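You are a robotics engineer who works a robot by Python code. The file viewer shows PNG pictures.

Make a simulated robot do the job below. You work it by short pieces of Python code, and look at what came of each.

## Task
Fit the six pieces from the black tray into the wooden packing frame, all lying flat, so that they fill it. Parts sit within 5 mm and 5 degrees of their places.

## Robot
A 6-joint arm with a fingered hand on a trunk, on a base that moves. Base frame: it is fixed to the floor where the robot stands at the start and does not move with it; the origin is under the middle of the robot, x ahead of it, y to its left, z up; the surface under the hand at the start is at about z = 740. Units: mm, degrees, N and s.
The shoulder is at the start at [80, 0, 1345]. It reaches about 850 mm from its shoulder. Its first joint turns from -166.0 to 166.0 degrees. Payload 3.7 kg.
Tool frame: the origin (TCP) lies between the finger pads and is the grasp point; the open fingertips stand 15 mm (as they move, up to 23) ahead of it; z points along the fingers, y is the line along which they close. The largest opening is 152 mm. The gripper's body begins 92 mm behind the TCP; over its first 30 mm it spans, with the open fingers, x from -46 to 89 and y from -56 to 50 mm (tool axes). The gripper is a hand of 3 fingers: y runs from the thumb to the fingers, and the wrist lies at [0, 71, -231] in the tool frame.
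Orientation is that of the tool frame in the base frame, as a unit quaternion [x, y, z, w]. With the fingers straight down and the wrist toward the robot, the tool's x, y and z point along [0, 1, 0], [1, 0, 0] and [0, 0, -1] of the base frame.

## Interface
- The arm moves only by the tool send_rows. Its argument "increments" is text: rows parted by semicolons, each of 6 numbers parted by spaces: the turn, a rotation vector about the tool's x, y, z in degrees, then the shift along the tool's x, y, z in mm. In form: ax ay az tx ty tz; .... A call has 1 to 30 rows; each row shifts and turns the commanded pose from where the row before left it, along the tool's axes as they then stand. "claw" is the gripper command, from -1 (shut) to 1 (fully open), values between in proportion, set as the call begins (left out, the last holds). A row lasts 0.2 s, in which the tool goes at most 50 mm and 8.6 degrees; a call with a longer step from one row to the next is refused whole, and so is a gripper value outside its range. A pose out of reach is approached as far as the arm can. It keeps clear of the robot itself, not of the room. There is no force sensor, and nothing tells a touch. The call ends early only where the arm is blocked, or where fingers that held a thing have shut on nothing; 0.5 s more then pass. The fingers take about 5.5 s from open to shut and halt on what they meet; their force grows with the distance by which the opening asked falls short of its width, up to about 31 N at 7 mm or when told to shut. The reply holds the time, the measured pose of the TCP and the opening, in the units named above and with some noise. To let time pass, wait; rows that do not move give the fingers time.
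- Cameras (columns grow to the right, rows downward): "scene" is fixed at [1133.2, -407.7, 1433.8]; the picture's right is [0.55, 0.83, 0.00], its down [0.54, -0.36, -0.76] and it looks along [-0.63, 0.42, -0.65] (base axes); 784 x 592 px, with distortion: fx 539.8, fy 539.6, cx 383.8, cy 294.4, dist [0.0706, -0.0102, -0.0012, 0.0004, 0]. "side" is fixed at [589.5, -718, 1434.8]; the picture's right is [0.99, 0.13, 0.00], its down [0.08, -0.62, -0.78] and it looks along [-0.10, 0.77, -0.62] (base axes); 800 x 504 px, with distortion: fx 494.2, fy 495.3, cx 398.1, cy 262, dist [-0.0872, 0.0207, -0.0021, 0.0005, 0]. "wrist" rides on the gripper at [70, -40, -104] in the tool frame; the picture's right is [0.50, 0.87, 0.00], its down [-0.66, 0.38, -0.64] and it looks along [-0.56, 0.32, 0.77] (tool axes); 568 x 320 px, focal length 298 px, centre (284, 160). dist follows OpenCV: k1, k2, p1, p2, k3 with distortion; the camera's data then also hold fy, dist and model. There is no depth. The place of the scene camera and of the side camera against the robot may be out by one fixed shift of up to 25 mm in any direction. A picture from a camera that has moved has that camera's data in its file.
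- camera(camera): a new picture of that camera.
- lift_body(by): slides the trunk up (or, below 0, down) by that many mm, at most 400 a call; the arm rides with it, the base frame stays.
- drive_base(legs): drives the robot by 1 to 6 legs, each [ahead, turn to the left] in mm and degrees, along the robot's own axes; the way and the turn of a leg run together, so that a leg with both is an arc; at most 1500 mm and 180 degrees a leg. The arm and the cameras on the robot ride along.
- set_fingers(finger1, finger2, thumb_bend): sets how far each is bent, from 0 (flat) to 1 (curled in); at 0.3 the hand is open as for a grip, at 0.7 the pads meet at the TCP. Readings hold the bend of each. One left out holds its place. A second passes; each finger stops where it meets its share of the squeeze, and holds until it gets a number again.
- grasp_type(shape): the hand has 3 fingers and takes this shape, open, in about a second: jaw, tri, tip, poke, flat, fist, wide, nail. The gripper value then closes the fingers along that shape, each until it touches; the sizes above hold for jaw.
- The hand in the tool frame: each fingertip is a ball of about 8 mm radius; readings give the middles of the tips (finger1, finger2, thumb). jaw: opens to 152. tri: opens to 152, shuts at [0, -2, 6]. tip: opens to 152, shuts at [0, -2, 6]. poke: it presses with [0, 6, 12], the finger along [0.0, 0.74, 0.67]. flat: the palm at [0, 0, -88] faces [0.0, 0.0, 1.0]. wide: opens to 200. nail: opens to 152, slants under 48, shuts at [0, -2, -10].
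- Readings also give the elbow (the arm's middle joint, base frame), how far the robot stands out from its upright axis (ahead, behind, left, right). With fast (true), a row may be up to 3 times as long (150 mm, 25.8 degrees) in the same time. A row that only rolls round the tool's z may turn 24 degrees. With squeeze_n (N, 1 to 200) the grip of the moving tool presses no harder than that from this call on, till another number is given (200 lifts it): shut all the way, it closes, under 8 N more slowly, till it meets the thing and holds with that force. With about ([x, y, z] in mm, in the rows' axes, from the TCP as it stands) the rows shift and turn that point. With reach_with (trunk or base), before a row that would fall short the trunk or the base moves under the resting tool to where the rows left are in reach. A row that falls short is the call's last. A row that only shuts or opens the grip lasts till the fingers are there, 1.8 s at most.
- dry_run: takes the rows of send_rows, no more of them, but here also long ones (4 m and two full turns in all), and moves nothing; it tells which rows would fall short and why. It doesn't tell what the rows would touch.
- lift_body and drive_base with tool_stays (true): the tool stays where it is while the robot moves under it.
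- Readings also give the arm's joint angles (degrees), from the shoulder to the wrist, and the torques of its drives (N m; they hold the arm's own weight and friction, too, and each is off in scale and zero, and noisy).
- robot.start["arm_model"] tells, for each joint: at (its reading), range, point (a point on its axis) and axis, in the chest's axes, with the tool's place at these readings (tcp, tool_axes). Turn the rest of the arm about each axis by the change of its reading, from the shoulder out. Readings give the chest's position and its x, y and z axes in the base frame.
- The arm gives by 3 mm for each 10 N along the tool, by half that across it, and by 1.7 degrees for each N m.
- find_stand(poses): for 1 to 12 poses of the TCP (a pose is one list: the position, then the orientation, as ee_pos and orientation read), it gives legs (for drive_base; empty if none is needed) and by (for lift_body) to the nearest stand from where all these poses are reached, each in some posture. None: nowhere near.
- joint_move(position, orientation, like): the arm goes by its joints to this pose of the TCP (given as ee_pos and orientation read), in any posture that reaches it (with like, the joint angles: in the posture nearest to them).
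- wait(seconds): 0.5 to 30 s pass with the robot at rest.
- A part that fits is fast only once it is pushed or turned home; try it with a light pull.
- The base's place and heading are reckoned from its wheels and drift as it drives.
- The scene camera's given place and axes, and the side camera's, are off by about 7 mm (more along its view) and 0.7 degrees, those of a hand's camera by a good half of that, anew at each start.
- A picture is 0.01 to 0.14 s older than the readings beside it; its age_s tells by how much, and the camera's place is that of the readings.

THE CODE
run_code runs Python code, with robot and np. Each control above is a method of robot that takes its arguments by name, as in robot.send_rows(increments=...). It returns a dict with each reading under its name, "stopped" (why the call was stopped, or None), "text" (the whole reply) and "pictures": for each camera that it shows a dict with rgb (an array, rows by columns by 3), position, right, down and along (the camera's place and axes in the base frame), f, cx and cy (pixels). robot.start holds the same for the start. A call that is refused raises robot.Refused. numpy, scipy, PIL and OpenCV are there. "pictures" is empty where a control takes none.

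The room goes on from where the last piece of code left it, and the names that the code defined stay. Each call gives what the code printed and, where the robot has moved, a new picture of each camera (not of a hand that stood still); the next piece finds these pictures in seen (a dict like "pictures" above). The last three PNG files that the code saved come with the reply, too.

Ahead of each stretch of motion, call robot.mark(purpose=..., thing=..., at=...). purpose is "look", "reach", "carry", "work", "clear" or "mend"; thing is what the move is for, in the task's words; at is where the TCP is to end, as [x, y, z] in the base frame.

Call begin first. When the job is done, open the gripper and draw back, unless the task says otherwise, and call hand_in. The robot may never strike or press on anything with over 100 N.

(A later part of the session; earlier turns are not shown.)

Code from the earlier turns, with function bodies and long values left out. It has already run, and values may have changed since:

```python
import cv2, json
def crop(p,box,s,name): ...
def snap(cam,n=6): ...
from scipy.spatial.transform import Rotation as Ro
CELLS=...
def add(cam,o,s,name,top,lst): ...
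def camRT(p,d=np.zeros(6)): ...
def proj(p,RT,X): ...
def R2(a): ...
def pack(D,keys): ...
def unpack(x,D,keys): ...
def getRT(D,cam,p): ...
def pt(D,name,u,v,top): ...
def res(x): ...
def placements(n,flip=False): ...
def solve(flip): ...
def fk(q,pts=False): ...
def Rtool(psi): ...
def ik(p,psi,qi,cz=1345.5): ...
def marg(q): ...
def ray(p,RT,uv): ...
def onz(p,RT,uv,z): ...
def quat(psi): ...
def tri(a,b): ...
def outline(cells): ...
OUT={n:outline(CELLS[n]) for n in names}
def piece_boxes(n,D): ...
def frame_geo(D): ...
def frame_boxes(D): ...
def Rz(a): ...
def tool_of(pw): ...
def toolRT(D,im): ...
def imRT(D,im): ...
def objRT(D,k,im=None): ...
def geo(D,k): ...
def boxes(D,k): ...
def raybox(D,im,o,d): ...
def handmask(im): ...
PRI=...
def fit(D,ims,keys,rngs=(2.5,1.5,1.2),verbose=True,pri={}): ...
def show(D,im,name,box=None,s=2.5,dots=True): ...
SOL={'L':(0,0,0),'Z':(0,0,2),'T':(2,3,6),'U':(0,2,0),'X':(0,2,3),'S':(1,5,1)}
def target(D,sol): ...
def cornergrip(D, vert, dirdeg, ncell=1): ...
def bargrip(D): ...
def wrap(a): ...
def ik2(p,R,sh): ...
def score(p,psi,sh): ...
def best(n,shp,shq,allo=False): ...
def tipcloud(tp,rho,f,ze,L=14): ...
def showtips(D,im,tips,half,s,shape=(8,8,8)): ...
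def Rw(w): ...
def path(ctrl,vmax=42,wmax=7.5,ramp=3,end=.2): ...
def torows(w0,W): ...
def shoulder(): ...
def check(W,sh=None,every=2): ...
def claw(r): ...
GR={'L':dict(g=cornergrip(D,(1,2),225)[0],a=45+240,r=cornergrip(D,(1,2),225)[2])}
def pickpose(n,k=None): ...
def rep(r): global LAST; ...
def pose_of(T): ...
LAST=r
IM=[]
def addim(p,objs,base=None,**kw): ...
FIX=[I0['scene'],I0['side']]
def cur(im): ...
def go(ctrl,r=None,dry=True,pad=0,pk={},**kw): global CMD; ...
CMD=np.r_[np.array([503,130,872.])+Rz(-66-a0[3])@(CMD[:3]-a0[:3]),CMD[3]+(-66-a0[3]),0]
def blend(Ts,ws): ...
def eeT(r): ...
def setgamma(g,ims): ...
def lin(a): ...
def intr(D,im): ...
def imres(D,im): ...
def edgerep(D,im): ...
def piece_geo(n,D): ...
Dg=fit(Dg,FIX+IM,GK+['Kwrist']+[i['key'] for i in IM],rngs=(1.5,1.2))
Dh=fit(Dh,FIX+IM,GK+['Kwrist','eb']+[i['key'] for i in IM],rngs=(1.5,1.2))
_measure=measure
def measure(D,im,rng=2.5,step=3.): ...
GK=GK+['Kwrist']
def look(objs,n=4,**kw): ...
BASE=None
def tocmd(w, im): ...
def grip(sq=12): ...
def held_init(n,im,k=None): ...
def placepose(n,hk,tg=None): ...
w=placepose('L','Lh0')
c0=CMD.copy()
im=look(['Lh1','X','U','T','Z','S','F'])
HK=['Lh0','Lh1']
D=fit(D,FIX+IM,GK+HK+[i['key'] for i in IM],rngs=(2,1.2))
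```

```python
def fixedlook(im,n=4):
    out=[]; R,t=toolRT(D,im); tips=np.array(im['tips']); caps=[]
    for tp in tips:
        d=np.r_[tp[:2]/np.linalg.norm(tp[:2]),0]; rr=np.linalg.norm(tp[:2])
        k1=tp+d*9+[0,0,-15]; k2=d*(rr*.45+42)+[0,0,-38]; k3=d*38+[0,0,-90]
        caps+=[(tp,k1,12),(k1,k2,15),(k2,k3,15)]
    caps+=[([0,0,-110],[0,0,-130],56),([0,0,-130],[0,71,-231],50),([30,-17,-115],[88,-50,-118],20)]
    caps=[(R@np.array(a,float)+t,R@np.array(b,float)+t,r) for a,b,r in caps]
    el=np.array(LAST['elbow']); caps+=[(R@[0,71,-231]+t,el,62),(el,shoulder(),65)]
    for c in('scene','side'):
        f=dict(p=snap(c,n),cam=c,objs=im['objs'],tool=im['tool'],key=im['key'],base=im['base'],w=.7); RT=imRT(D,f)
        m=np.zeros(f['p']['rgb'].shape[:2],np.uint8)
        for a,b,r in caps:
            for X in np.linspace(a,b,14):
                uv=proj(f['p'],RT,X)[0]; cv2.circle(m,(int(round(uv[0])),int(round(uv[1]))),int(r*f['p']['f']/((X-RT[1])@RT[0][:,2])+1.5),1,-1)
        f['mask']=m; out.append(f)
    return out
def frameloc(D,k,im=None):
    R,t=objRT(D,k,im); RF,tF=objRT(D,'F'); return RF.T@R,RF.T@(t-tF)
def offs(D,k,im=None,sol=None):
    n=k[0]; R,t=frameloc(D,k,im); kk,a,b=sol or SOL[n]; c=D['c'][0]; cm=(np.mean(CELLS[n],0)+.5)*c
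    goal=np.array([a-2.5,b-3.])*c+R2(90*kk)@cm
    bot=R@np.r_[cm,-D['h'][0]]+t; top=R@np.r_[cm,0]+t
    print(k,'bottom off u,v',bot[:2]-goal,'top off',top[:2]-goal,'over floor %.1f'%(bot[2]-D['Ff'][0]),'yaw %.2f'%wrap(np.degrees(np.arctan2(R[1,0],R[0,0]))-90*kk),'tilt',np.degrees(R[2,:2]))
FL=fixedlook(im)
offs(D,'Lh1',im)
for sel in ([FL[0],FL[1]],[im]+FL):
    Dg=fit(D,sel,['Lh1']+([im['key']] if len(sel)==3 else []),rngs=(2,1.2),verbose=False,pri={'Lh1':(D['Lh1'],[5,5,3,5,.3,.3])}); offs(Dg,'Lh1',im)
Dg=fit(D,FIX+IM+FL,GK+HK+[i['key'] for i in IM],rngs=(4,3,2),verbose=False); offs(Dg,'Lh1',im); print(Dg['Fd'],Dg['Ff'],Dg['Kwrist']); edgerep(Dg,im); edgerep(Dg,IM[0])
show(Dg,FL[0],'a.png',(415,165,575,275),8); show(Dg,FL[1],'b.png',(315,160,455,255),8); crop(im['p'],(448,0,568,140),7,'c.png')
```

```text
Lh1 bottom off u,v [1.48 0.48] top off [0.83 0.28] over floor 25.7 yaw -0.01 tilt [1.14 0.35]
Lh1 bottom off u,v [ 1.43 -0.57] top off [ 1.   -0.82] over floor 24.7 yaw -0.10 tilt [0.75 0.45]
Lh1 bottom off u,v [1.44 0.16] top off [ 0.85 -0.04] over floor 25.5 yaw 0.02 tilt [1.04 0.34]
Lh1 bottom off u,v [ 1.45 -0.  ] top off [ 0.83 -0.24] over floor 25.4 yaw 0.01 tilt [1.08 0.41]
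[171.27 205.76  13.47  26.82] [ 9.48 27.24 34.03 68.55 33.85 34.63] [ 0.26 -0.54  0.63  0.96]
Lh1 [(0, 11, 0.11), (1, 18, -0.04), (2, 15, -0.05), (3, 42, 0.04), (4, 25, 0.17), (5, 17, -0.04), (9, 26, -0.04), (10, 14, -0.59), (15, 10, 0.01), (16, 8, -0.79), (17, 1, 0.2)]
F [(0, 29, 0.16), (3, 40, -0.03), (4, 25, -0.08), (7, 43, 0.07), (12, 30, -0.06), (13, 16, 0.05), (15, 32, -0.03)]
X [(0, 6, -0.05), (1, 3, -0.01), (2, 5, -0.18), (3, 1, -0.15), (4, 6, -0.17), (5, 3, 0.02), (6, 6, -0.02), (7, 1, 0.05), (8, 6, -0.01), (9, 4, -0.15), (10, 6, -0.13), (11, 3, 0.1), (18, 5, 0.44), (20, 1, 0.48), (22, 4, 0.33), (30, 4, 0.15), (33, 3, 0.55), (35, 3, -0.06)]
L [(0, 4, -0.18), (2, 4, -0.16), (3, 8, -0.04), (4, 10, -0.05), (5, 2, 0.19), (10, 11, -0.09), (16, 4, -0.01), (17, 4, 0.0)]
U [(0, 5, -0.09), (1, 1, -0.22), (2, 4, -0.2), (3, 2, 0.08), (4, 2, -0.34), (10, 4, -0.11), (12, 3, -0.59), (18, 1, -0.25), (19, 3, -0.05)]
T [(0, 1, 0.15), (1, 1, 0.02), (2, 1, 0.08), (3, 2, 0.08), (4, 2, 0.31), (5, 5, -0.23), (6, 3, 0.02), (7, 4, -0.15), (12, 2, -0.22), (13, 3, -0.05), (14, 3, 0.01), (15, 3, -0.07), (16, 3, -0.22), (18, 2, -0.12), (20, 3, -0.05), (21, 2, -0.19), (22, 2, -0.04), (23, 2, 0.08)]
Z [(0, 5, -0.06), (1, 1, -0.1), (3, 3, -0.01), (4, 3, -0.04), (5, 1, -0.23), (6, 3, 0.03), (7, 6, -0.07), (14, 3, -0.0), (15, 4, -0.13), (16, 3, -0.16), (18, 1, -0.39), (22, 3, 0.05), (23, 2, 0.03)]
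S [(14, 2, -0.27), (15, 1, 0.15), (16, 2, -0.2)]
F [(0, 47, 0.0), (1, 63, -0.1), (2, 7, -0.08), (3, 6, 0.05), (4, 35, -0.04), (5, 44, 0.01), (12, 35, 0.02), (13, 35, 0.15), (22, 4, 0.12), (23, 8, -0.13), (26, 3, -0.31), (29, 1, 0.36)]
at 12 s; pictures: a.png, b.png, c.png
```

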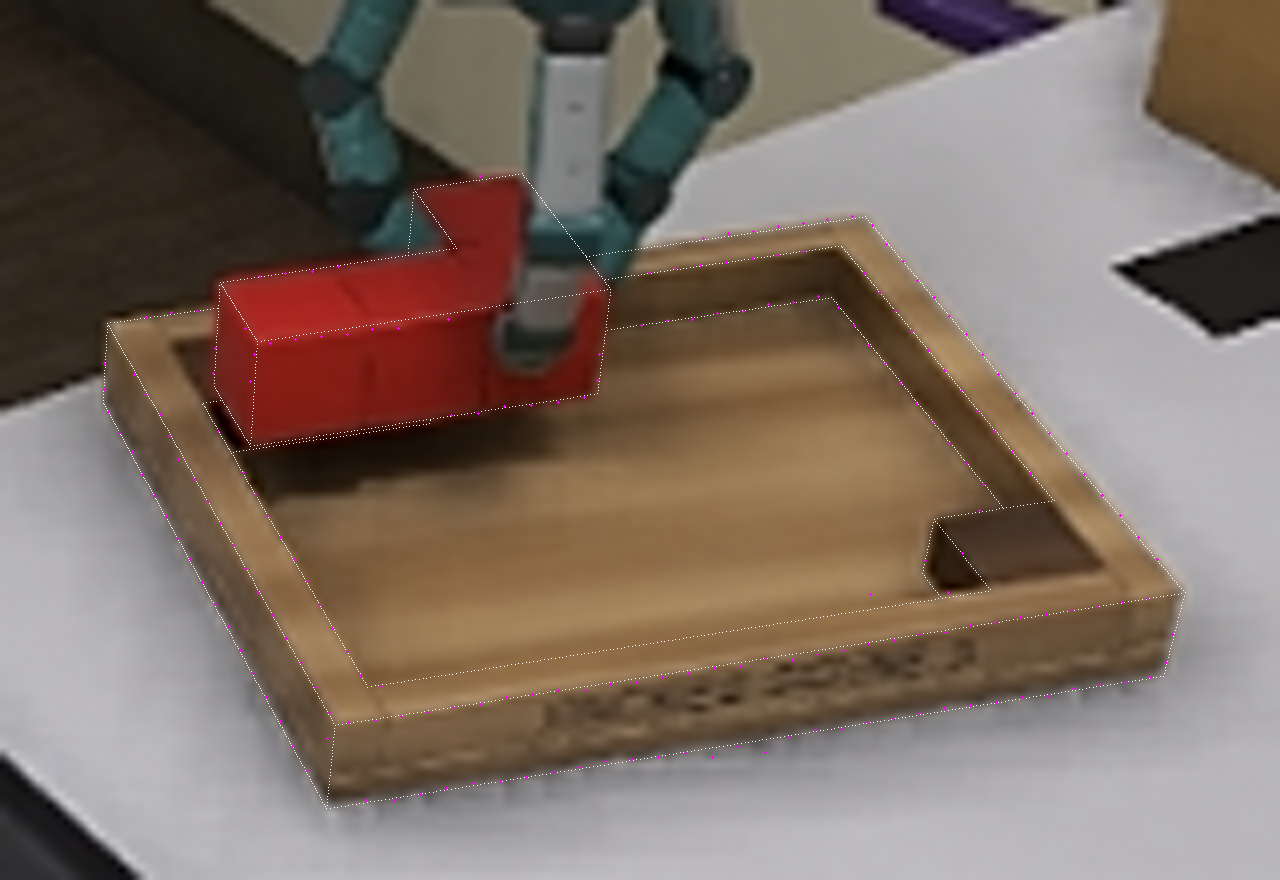

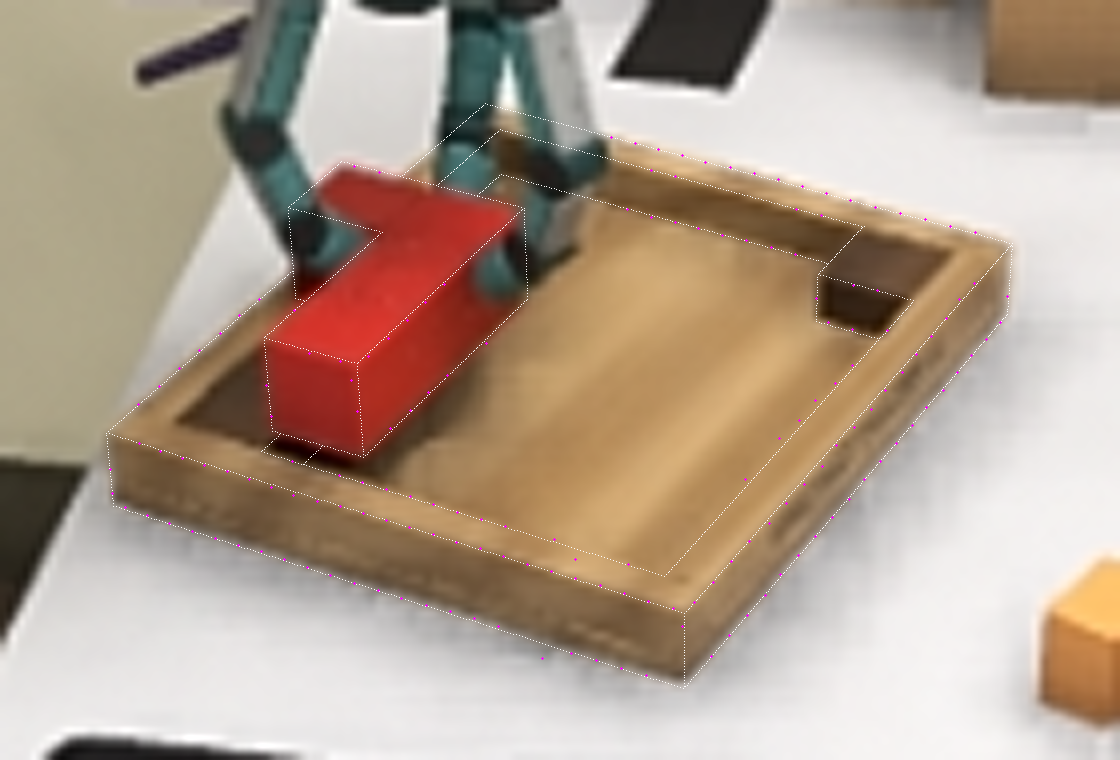

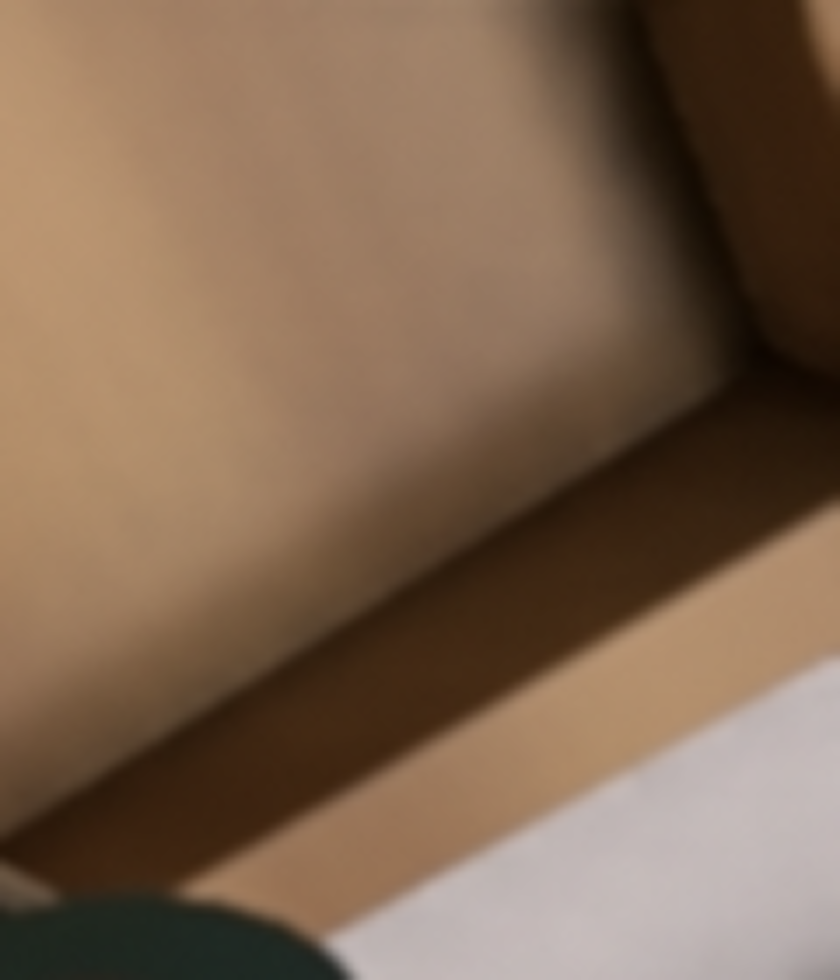

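```python
D=fit(Dg,FIX+IM+FL,GK+HK+[i['key'] for i in IM],rngs=(1.5,),verbose=False); FIX+=FL
def dF(du,dv,dz=0,da=0): return np.r_[R2(D['F'][2])@[du,dv],dz,da,0]
c0=CMD.copy()
go([c0+dF(-1.4,0,-2),c0+dF(-1.4,0,-8),c0+dF(-1.4,0,-25.2)],pk=dict(vmax=5,ramp=2,end=.4))
def relook(hk0,hk,objs,fixed=True):
    D[hk]=D[hk0].copy(); im=look([hk]+objs)
    Dn=fit(D,[im],[hk,im['key']],rngs=(6,3,1.5),verbose=False,pri={im['key']:(0,[2,2,2,.3,.3,.3])}); D.update(Dn); offs(D,hk,im)
    FL=[]
    if fixed:
        FL=fixedlook(im); D.update(fit(D,[im]+FL,[hk,im['key']],rngs=(1.5,1.2),verbose=False,pri={im['key']:(0,[1,1,1,.2,.2,.2])})); offs(D,hk,im)
    print(hk,D[hk],im['key'],D[im['key']],'tool',cur(im)); HK.append(hk); show(D,im,'a.png')
    return im,FL
im,FL=relook('Lh1','Lh2',['X','F'])
```

```text
7 rows
{'stopped': None, 't': 14.1, 'ee_pos': [387.4, 345.4, 784.5], 'orientation': [0.999, -0.039, 0.001, 0.002], 'gripper_width': 37.5, 'bend': [0.61, 0.6, 0.6], 'fingertips': [[23.5, 13.0, 5.8], [-23.6, 14.7, 6.3], [-0.3, -25.3, 5.8]], 'joint angles': [-42.4, 19.3, 0.0, 74.3, 28.8, -65.2, 131.2], 'joint torques': [0.37, 11.05, -0.58, 6.31, 0.27, 0.3, 0.18], 'chest position': [0.8, 0.8, 1345.5]}
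cmd [388.92 346.15 784.54 -94.73   0.  ] cam [389.01 344.55 785.29 -94.41  -0.18   0.11] ee [387.4  345.4  784.5  -94.47  -0.22   0.12]
Lh2 bottom off u,v [0.44 0.21] top off [ 0.06 -0.06] over floor 2.2 yaw 0.26 tilt [0.66 0.47]
Lh2 bottom off u,v [ 0.06 -0.51] top off [-0.2  -0.78] over floor 1.7 yaw 0.23 tilt [0.45 0.48]
Lh2 [ 67.93  67.05 164.4    1.71  -0.63   0.31] p5 [ 0.24  0.2  -0.27 -0.19 -0.18  0.28] tool [388.75 345.68 784.48 -94.29  -0.3    0.26]
at 14 s; pictures: scene, wrist, side, a.png
```

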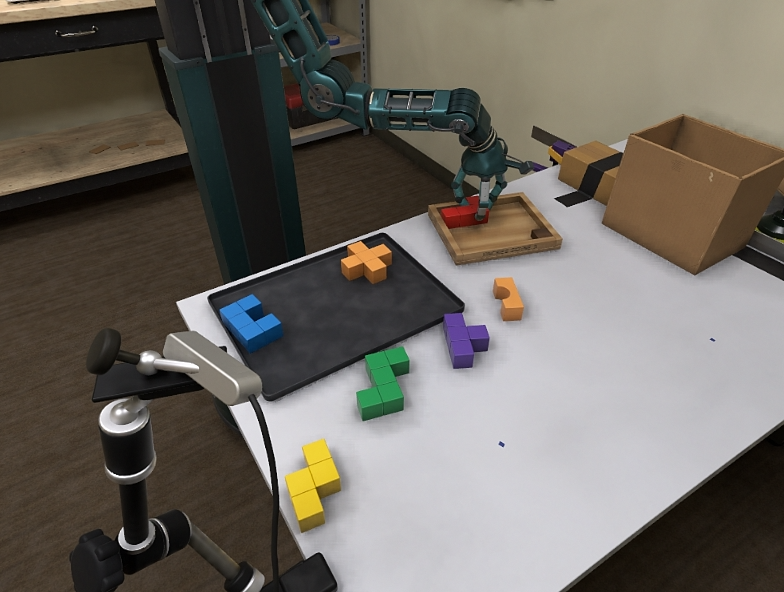

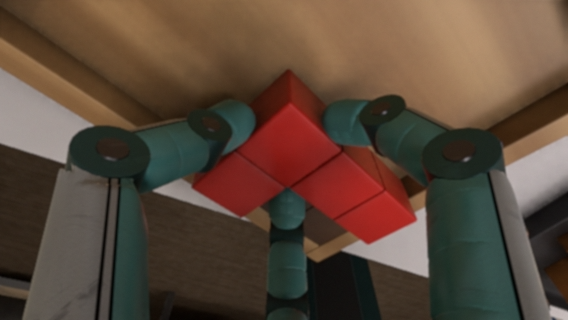

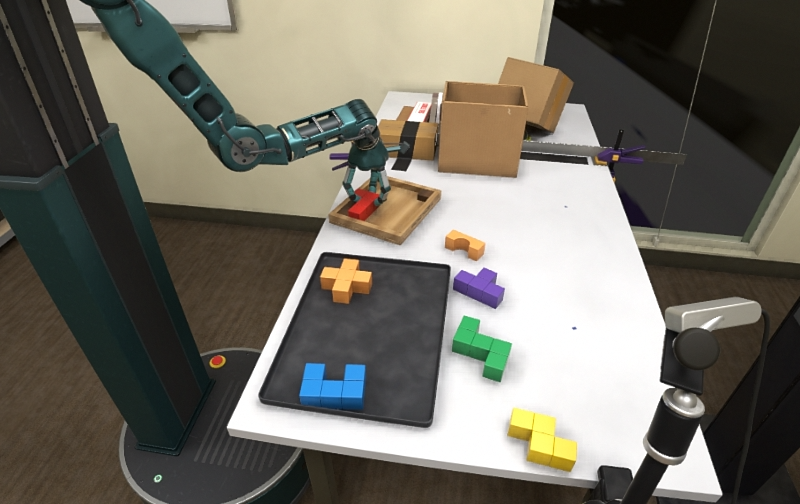

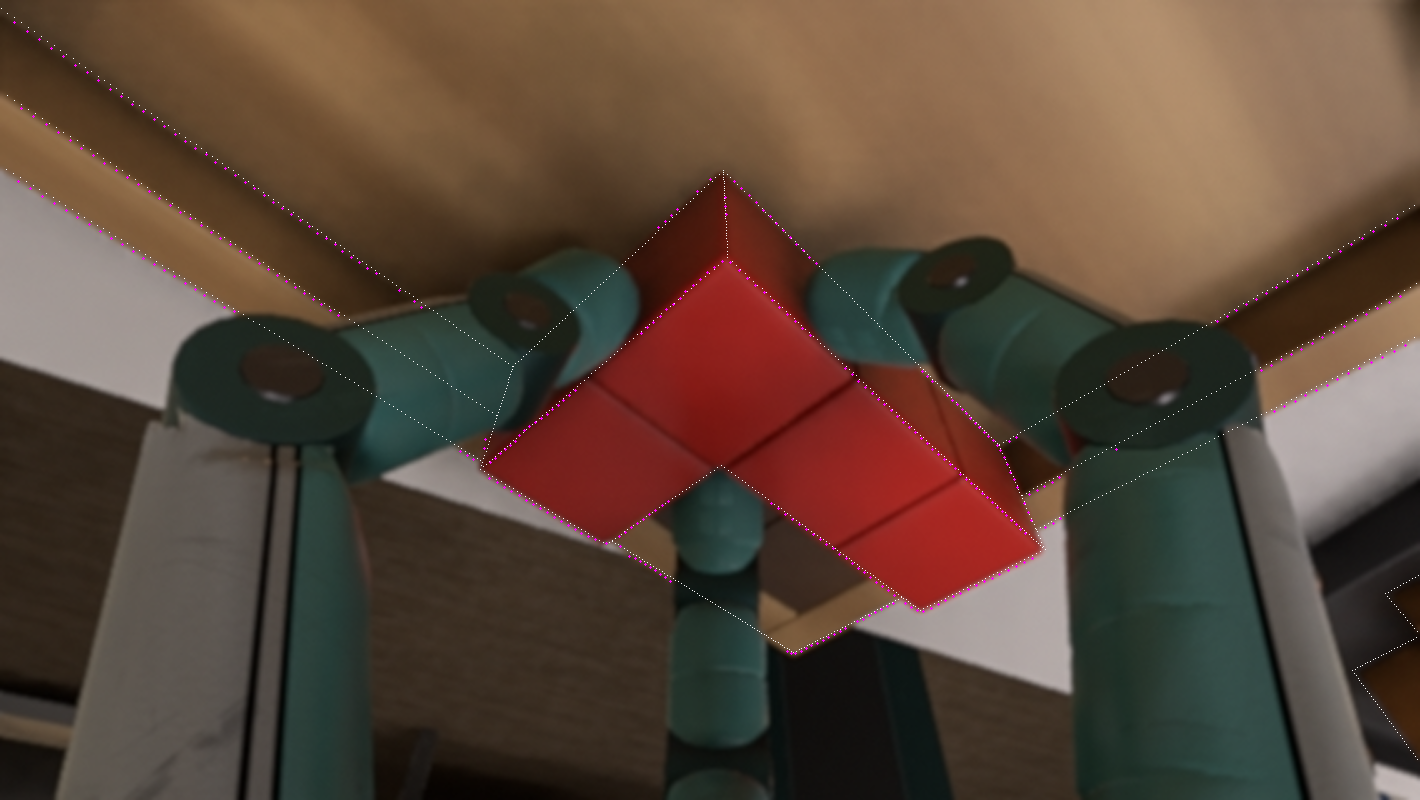

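```python
FIX+=FL
def release(r):
    o=robot.send_rows(increments='0 0 0 0 0 0',claw=float(claw(r))); rep(o)
def settled(n,hk,objs):
    im=look([n+'f']+objs); R,t=objRT(D,hk,im); D[n+'f']=np.r_[t[:2],np.degrees(np.arctan2(R[1,0],R[0,0]))]
    D[im['key']]=D[IM[-2]['key']].copy()
    D.update(fit(D,[im],[n+'f',im['key']],rngs=(6,3,1.5),verbose=False,pri={im['key']:(0,[2,2,2,.3,.3,.3])})); offs(D,n+'f'); print(cur(im),np.median(np.abs(imres(D,im))))
    show(D,im,'b.png'); return im
robot.mark(purpose='clear',thing='red L piece',at=[float(a) for a in CMD[:3]+[0,0,35]])
release(35)
im=settled('L','Lh2',['X','F'])
RB=7.5; c=D['c'][0]; e=D['e'][0]; r_=(c-2*e+2*RB)/1.5
GR['U']=dict(g=np.array([1.5*c,c-e+RB-r_]),a=-90,r=r_)
w=pickpose('U'); print(w)
c0=CMD.copy(); ctrl=[c0+[0,0,38,0,0],c0+[8,-60,46,0,0],[455,0,832,-91,-2],w+[8,45,46,-3,-8],w+[0,0,30,0,-5]]
W=path([CMD]+ctrl,vmax=40,ramp=4,end=.18); check(W); print(robot.dry_run(increments=torows(CMD,list(W)+[w]))['text'])
```

```text
{'stopped': None, 't': 15.2, 'ee_pos': [387.4, 345.5, 784.5], 'orientation': [0.999, -0.039, 0.001, 0.002], 'gripper_width': 53.8, 'bend': [0.56, 0.55, 0.56], 'fingertips': [[29.7, 16.9, 6.0], [-32.2, 17.7, 5.4], [0.3, -35.0, 5.3]], 'joint angles': [-42.4, 19.3, 0.0, 74.2, 28.8, -65.2, 131.2], 'joint torques': [0.67, 10.74, -0.57, 5.83, 0.25, 0.17, 0.17], 'chest position': [0.7, 0.7, 1345.5]}
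cmd [388.92 346.15 784.54 -94.73   0.  ] cam [389.09 344.76 785.3  -94.42  -0.19   0.1 ] ee [387.4  345.5  784.5  -94.47  -0.22   0.12]
Lf bottom off u,v [-0.8  -1.34] top off [-0.8  -1.34] over floor 0.0 yaw 0.19 tilt [0. 0.]
[388.29 345.42 784.05 -94.38  -0.24   0.18] 0.5883955226359624
[ 429.88 -239.62  778.24  -83.96    0.  ]
[389. 346. 792. -95.   0.] [-42.  19.  76.  29. -66. 132.] slack 86 marg 40 elbow [ 188.   98. 1034.]
[391. 328. 823. -95.   0.] [-40.  17.  85.  28. -74. 134.] slack 113 marg 38 elbow [ 184.   88. 1030.]
[403. 260. 830. -94.  -0.] [-31.  13.  94.  32. -82. 128.] slack 141 marg 33 elbow [ 174.   56. 1020.]
[418. 183. 831. -93.  -1.] [-19.  10.  98.  36. -91. 118.] slack 155 marg 24 elbow [ 168.   31. 1015.]
[433. 106. 831. -92.  -1.] [ -7.  10.  98.  39. -99. 108.] slack 156 marg 16 elbow [ 172.   11. 1015.]
[444.  29. 831. -91.  -2.] [   5.   12.   96.   40. -106.   98.] slack 148 marg 9 elbow [ 184.   -9. 1018.]
[448. -49. 830. -90.  -4.] [  16.   15.   91.   38. -113.   87.] slack 132 marg 2 elbow [ 198.  -33. 1025.]
[ 444. -127.  827.  -88.   -6.] [  26.   19.   86.   34. -117.   75.] slack 114 marg -2 elbow [ 209.  -61. 1033.]
[ 436. -196.  819.  -86.   -6.] [  34.   24.   76.   30. -118.   62.] slack 87 marg -3 elbow [ 220.  -93. 1047.]
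[ 431. -233.  810.  -84.   -5.] [  38.   28.   67.   27. -118.   54.] slack 64 marg -3 elbow [ 229. -117. 1060.]
[ 430. -240.  808.  -84.   -5.] [  39.   29.   65.   27. -117.   52.] slack 59 marg -2 elbow [ 231. -123. 1063.]
would fall short: row 15, 16, 17, 18, 20 (row 15: joint 5 at its end (1 is at the shoulder); short by 41.0 mm and 1.0 degrees; another posture of the arm reaches the last pose; with reach_with the robot looks for a place from which the rows are in reach)
fingertips at the last pose, as now bent (base frame): [[461.0, -253.0, 772.0], [400.0, -261.0, 772.0], [426.0, -205.0, 772.0]]
at 15 s; pictures: scene, wrist, side, b.png
```

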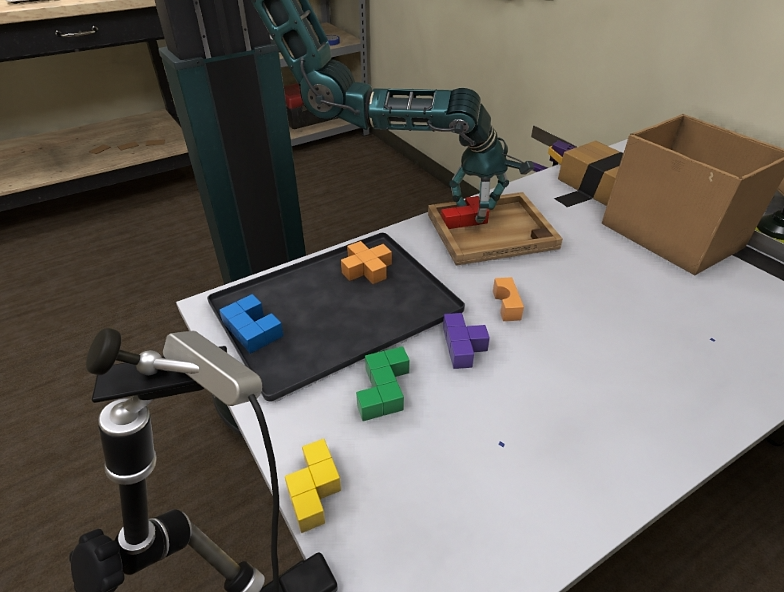

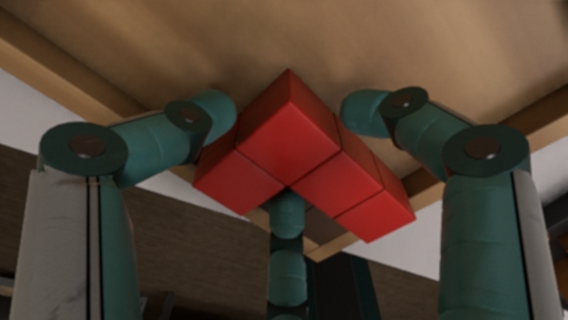

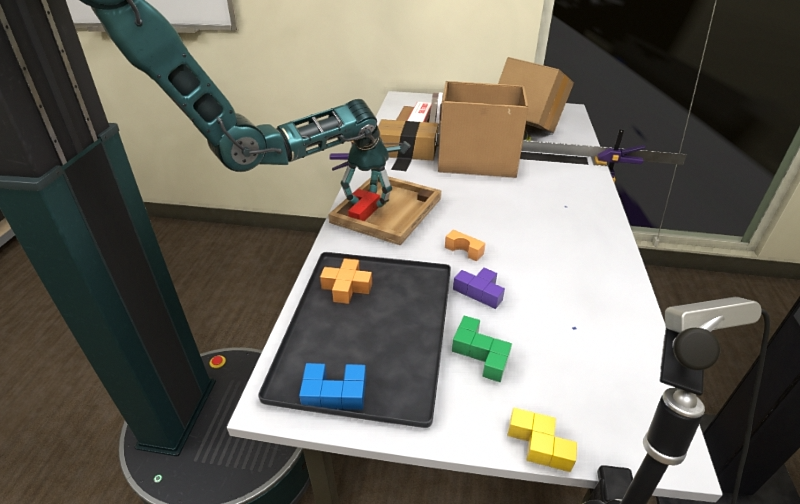

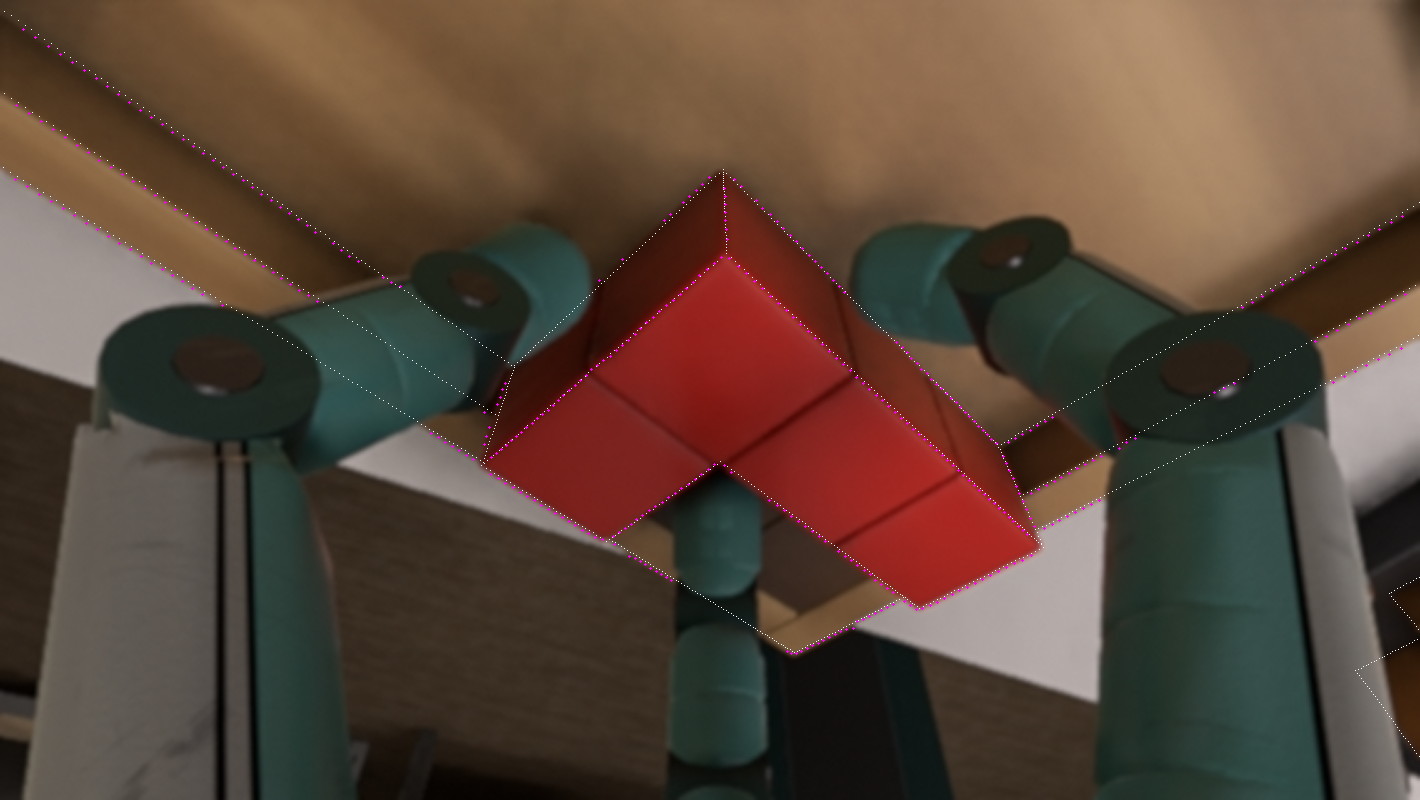

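```python
for dzt in (0,15,25,32):
    for dz in (0,25,45):
        print(dzt,dz,[(tl,round(ik2(w[:3]+[0,0,dz],Rw(np.r_[w[:4],tl]),shoulder()+[0,0,dzt])[0][5],1),round(ik2(w[:3]+[0,0,dz],Rw(np.r_[w[:4],tl]),shoulder()+[0,0,dzt])[1])) for tl in(-20,-10,0,5)])
for ctrl in ([c0+[0,0,38,0,0],c0+[8,-60,44,0,0],[450,0,826,-98,0],w+[6,40,40,-14,0],w+[0,0,24,-6,0]],):
    W=path([CMD]+ctrl,vmax=40,ramp=4,end=.18); check(W); print(robot.dry_run(increments=torows(CMD,list(W)+[w]))['text'])
```

```text
0 0 [(-20, np.float64(-105.8), 78), (-10, np.float64(-109.7), 55), (0, np.float64(-110.8), 27), (5, np.float64(-109.0), 11)]
0 25 [(-20, np.float64(-111.1), 94), (-10, np.float64(-115.0), 70), (0, np.float64(-116.7), 41), (5, np.float64(-116.3), 25)]
0 45 [(-20, np.float64(-115.2), 105), (-10, np.float64(-119.0), 81), (0, np.float64(-120.9), 52), (5, np.float64(-120.9), 35)]
15 0 [(-20, np.float64(-102.5), 69), (-10, np.float64(-106.2), 46), (0, np.float64(-106.5), 18), (5, np.float64(-101.7), 2)]
15 25 [(-20, np.float64(-108.0), 85), (-10, np.float64(-111.9), 61), (0, np.float64(-113.3), 32), (5, np.float64(-112.2), 16)]
15 45 [(-20, np.float64(-112.1), 96), (-10, np.float64(-116.0), 73), (0, np.float64(-117.8), 44), (5, np.float64(-117.5), 27)]
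25 0 [(-20, np.float64(-100.2), 63), (-10, np.float64(-103.8), 40), (0, np.float64(-103.2), 12), (5, np.float64(-96.9), -4)]
25 25 [(-20, np.float64(-105.8), 78), (-10, np.float64(-109.7), 55), (0, np.float64(-110.8), 27), (5, np.float64(-109.0), 11)]
25 45 [(-20, np.float64(-110.1), 91), (-10, np.float64(-114.0), 67), (0, np.float64(-115.6), 38), (5, np.float64(-115.0), 22)]
32 0 [(-20, np.float64(-98.6), 58), (-10, np.float64(-102.0), 36), (0, np.float64(-100.4), 8), (5, np.float64(-96.4), -8)]
32 25 [(-20, np.float64(-104.3), 74), (-10, np.float64(-108.1), 51), (0, np.float64(-108.9), 23), (5, np.float64(-106.2), 7)]
32 45 [(-20, np.float64(-108.6), 86), (-10, np.float64(-112.5), 63), (0, np.float64(-114.0), 34), (5, np.float64(-113.1), 18)]
[389. 346. 792. -95.   0.] [-42.  19.  76.  29. -66. 132.] slack 86 marg 40 elbow [ 188.   98. 1034.]
[391. 328. 823. -95.   0.] [-40.  17.  85.  28. -74. 134.] slack 113 marg 38 elbow [ 184.   88. 1030.]
[402. 259. 827. -95.   0.] [-31.  12.  94.  32. -81. 128.] slack 141 marg 34 elbow [ 172.   55. 1019.]
[416. 182. 828. -96.   0.] [-19.   9.  99.  36. -88. 120.] slack 157 marg 27 elbow [ 162.   28. 1013.]
[430. 106. 827. -97.   0.] [ -6.   8.  99.  39. -95. 111.] slack 160 marg 20 elbow [ 163.    9. 1012.]
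[440.  28. 826. -97.   0.] [   7.   10.   97.   41. -102.  101.] slack 151 marg 13 elbow [ 172.  -10. 1015.]
[444. -49. 824. -98.   0.] [  19.   13.   92.   42. -108.   92.] slack 133 marg 7 elbow [ 187.  -35. 1021.]
[ 441. -127.  821.  -98.    0.] [  29.   18.   84.   40. -113.   81.] slack 109 marg 2 elbow [ 202.  -68. 1032.]
[ 435. -196.  813.  -95.    0.] [  38.   25.   71.   37. -115.   68.] slack 75 marg 0 elbow [ 219. -106. 1050.]
[ 431. -233.  805.  -91.    0.] [  41.   30.   61.   33. -115.   58.] slack 50 marg 0 elbow [ 232. -131. 1067.]
[ 430. -240.  802.  -90.    0.] [  42.   31.   58.   32. -115.   55.] slack 45 marg 0 elbow [ 235. -137. 1071.]
every row is in reach
fingertips at the last pose, as now bent (base frame): [[462.0, -253.0, 772.0], [400.0, -261.0, 772.0], [426.0, -205.0, 772.0]]
at 15 s; pictures: scene, wrist, side
```

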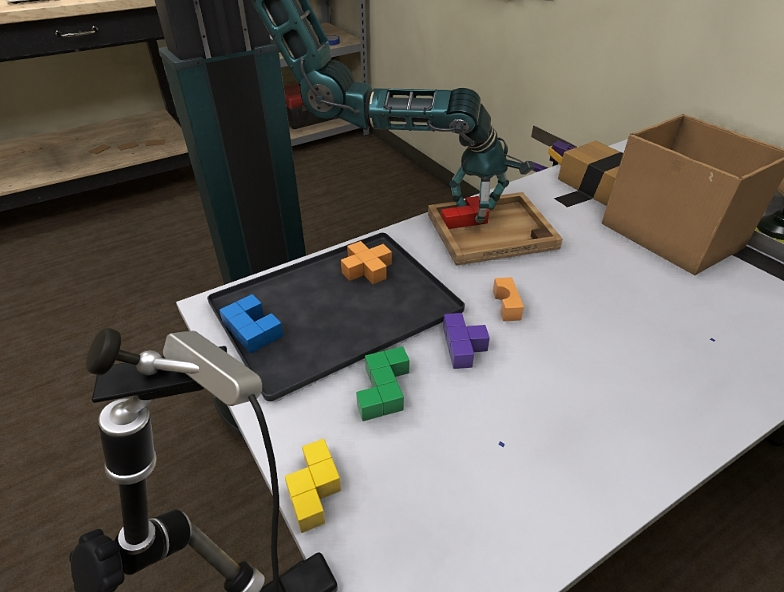

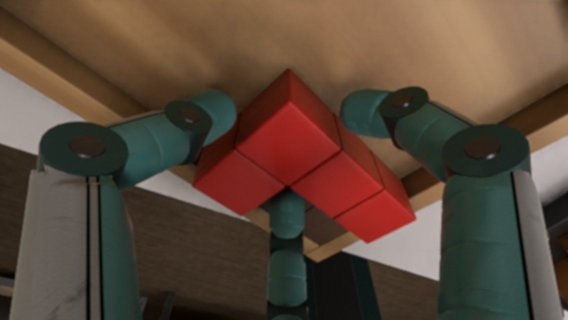

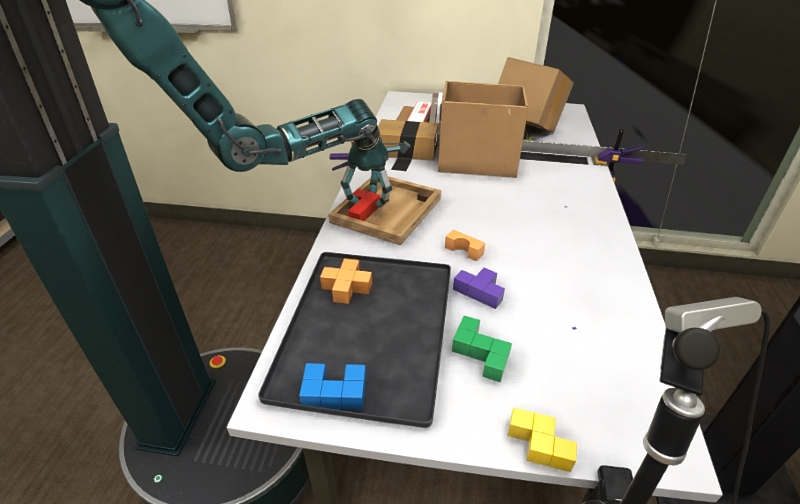

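```python
def lift(by,stays=False):
    global CMD
    z0=LAST['chest position'][2]
    o=robot.lift_body(by=by,tool_stays=True) if stays else robot.lift_body(by=by)
    rep(o)
    if not stays: CMD=CMD+[0,0,o['chest position'][2]-z0,0,0]
    if o['stopped']: raise RuntimeError(o['text'])
lift(25)
robot.mark(purpose='reach',thing='blue U piece',at=[float(a) for a in w[:3]])
c0=CMD.copy()
go([c0+[3,-25,18,0,0],[445,30,828,-94,0],w+[5,45,42,-6,0],w+[0,0,26,0,0]],r=46,pk=dict(vmax=44,ramp=4,end=.2))
im=look(['Lf','X','U','T','Z','S','F'])
D=fit(D,[im],[im['key']],rngs=(6,3,1.5),verbose=False,pri={im['key']:(0,[2,2,2,.3,.3,.3])}); print(D[im['key']])
PL=['Lf']
def bundle(extra=[],verbose=False):
    global D
    D=fit(D,FIX+IM,GK+HK+PL+extra+[i['key'] for i in IM],rngs=(2,1.2),verbose=verbose)
    print({k:D[k] for k in['wrist','Kwrist','c','e','h','zt','F','Fd','Ff']+extra+[IM[-1]['key']]})
    for k in PL: offs(D,k)
bundle(); show(D,im,'a.png'); print(pickpose('U'),cur(im))
```

```text
{'stopped': None, 't': 16.2, 'ee_pos': [388.4, 345.6, 808.9], 'orientation': [0.999, -0.039, 0.001, 0.002], 'gripper_width': 53.7, 'bend': [0.56, 0.56, 0.56], 'fingertips': [[30.8, 17.5, 6.5], [-30.8, 17.8, 6.1], [0.3, -35.0, 5.3]], 'joint angles': [-42.4, 19.4, 0.0, 74.1, 28.8, -65.2, 131.2], 'joint torques': [0.13, 10.91, -0.77, 6.08, 0.25, 0.13, 0.24], 'chest position': [0.7, 0.1, 1369.6]}
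18 rows
{'stopped': None, 't': 20.4, 'ee_pos': [427.4, -238.2, 804.9], 'orientation': [0.999, 0.051, -0.001, 0.0], 'gripper_width': 75.5, 'bend': [0.5, 0.5, 0.5], 'fingertips': [[40.0, 23.5, 5.9], [-40.1, 21.9, 6.2], [0.6, -46.2, 6.7]], 'joint angles': [40.9, 33.2, 0.0, 49.6, 28.2, -111.7, 46.9], 'joint torques': [0.91, 13.36, -0.6, 4.7, 0.23, -0.61, 0.3], 'chest position': [0.3, -0.0, 1369.6]}
cmd [ 429.88 -239.62  804.24  -83.96    0.  ] cam [ 429.06 -238.62  805.53  -84.02    0.04   -0.05] ee [ 427.4  -238.2   804.9   -84.16    0.01   -0.11]
[ 0.23  1.03  0.4   0.22  0.2  -0.21]
{'wrist': array([-1.7 , -1.8 , -2.71,  0.37,  0.08, -0.17]), 'Kwrist': array([ 0.73, -0.37,  1.27,  0.85]), 'c': array([34.09]), 'e': array([1.03]), 'h': array([32.88]), 'zt': array([741.93]), 'F': array([431.64, 351.26, -20.12]), 'Fd': array([171.29, 205.78,  13.49,  26.82]), 'Ff': array([ 9.52, 27.31, 34.12, 68.52, 33.87, 34.65]), 'p7': array([ 0.17,  0.72,  0.47,  0.16,  0.21, -0.19])}
Lf bottom off u,v [-0.62 -1.09] top off [-0.62 -1.09] over floor -0.0 yaw 0.17 tilt [0. 0.]
[ 430.03 -240.15  778.16  -83.9     0.  ] [ 429.1  -238.2   805.27  -84.23    0.19   -0.24]
at 20 s; pictures: scene, wrist, side, a.png
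```

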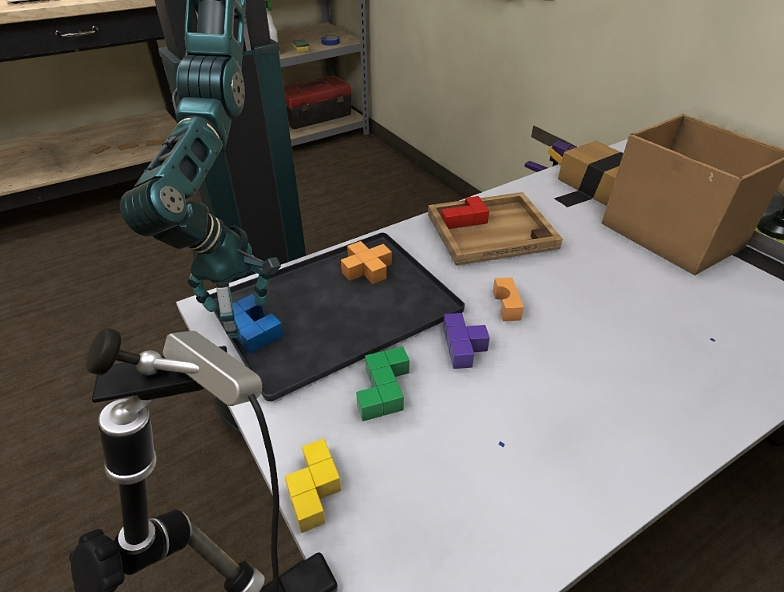

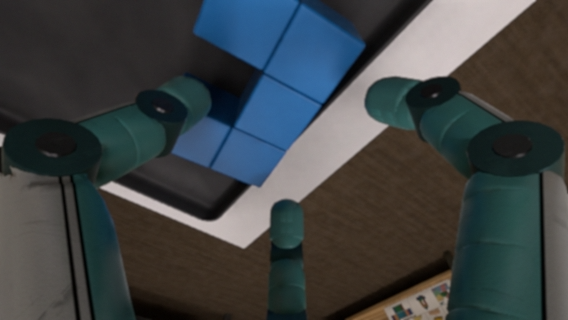

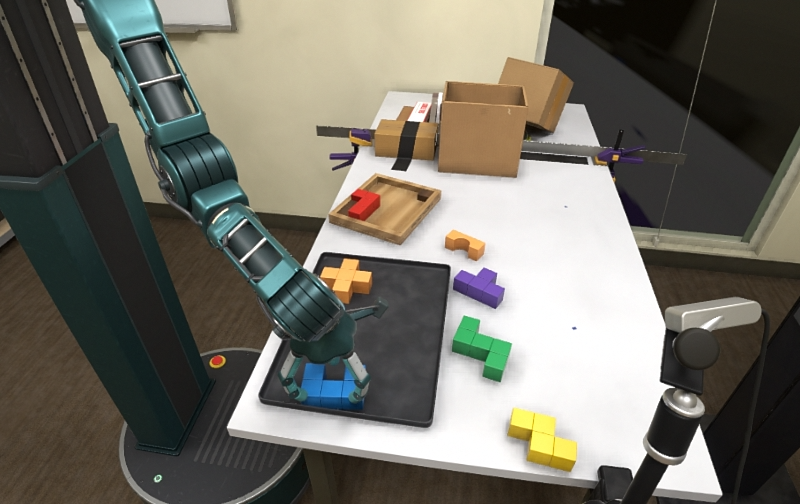

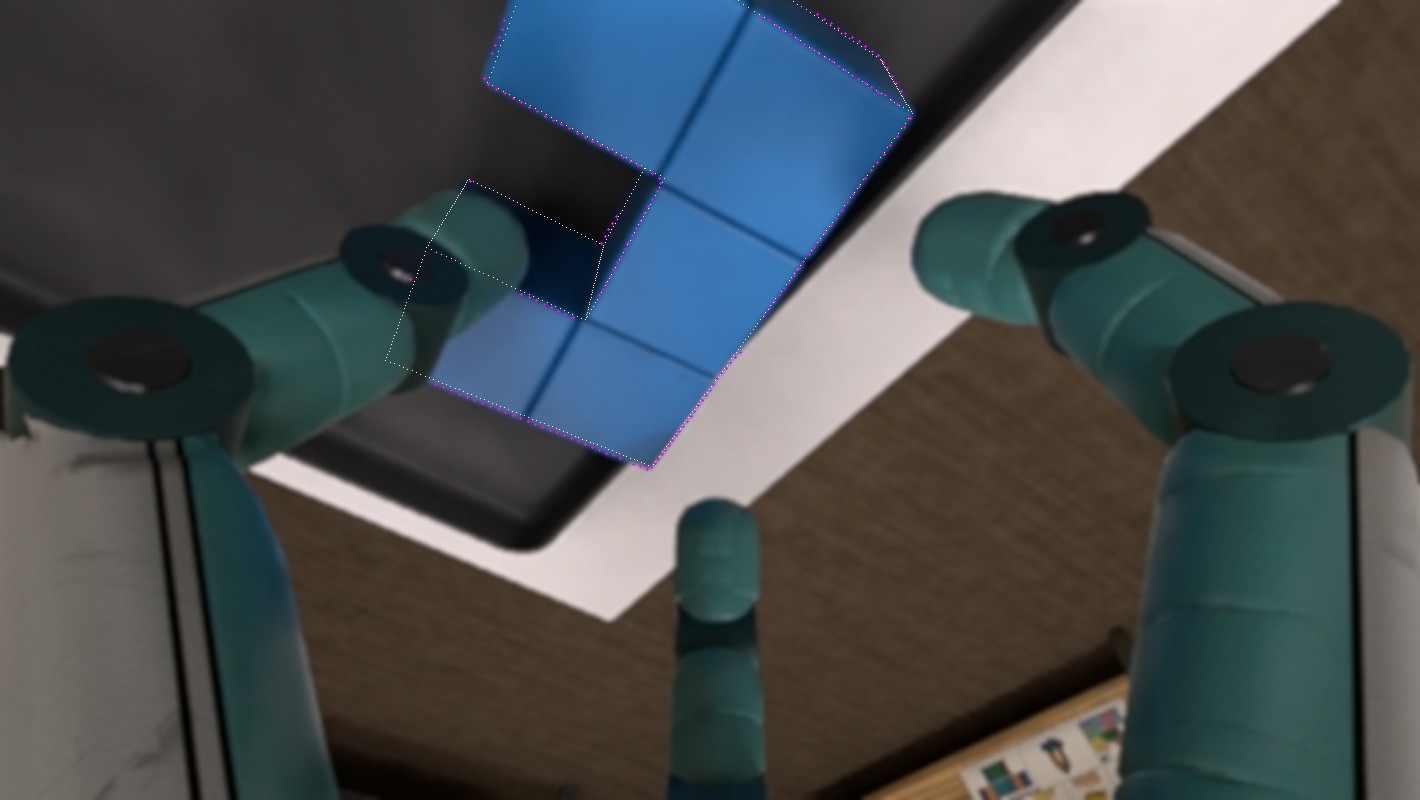

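```python
edgerep(D,im)
FL=fixedlook(im); FIX+=FL; bundle()
w=tocmd(pickpose('U'),im); print(w)
go([w+[0,0,14,0,0],w],pk=dict(vmax=12,ramp=2,end=.3))
grip(12)
def gripped(n,objs,k=None):
    im=look([n+'h0']+objs); D[n+'h0']=held_init(n,im,k); a=D[n+'h0'].copy()
    D.update(fit(D,[im],[n+'h0',im['key']],rngs=(7,5,3,1.5,1.2),verbose=False,pri={n+'h0':(a,[10,10,10,2,1,1])})); show(D,im,'a.png')
    print(a,'->',D[n+'h0'],D[im['key']],np.median(np.abs(imres(D,im)))); HK.append(n+'h0'); return im
im=gripped('U',['X','T','Z','S','F','Lf'])
```

```text
U [(0, 51, -0.03), (1, 21, 0.13), (2, 6, -0.66), (3, 22, 0.09), (4, 17, 0.09), (5, 8, -0.02), (6, 1, -0.87), (7, 29, 0.02), (9, 10, -0.73), (12, 5, -0.77), (13, 1, -0.24), (17, 5, -0.36)]
{'wrist': array([-1.75, -1.78, -2.72,  0.39,  0.08, -0.17]), 'Kwrist': array([ 0.7 , -0.43,  1.22,  0.89]), 'c': array([34.09]), 'e': array([1.01]), 'h': array([32.9]), 'zt': array([741.93]), 'F': array([431.57, 351.26, -20.11]), 'Fd': array([171.29, 205.7 ,  13.5 ,  26.81]), 'Ff': array([ 9.52, 27.29, 34.15, 68.17, 33.87, 34.59]), 'p7': array([ 0.18,  0.75,  0.52,  0.15,  0.18, -0.18])}
Lf bottom off u,v [-0.59 -0.99] top off [-0.59 -0.99] over floor -0.0 yaw 0.17 tilt [0. 0.]
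[ 430.78 -241.55  777.07  -83.65    0.  ]
5 rows
{'stopped': None, 't': 21.8, 'ee_pos': [430.8, -242.0, 776.9], 'orientation': [0.998, 0.056, 0.0, 0.0], 'gripper_width': 75.5, 'bend': [0.5, 0.5, 0.5], 'fingertips': [[40.0, 23.5, 5.9], [-40.1, 21.9, 6.2], [0.6, -46.2, 6.7]], 'joint angles': [41.0, 37.6, 0.0, 34.8, 26.4, -102.7, 41.4], 'joint torques': [1.13, 13.29, -0.52, 4.43, 0.24, -0.55, 0.14], 'chest position': [0.5, -0.4, 1369.6]}
{'stopped': None, 't': 24.9, 'ee_pos': [430.6, -242.0, 777.1], 'orientation': [0.998, 0.056, 0.0, -0.001], 'gripper_width': 40.9, 'bend': [0.66, 0.66, 0.56], 'fingertips': [[15.3, 8.9, 2.7], [-14.3, 8.2, 4.9], [-0.4, -36.2, 5.7]], 'joint angles': [41.1, 37.7, 0.0, 34.8, 26.5, -102.8, 41.4], 'joint torques': [0.73, 13.16, -0.48, 3.71, 0.32, -0.53, 0.15], 'chest position': [0.4, -0.4, 1369.6]}
cmd [ 430.78 -241.55  777.07  -83.65    0.  ] cam [ 430.59 -241.8   777.89  -83.57    0.16    0.  ] ee [ 430.6  -242.    777.1   -83.58    0.11    0.01]
[ 51.56   7.2  179.7    0.84   0.     0.  ] -> [ 50.69   3.15 179.44   1.03   0.9    0.08] [ 0. -0.  0.  0.  0.  0.] 0.45852619362832064
at 25 s; pictures: scene, wrist, side, a.png
```

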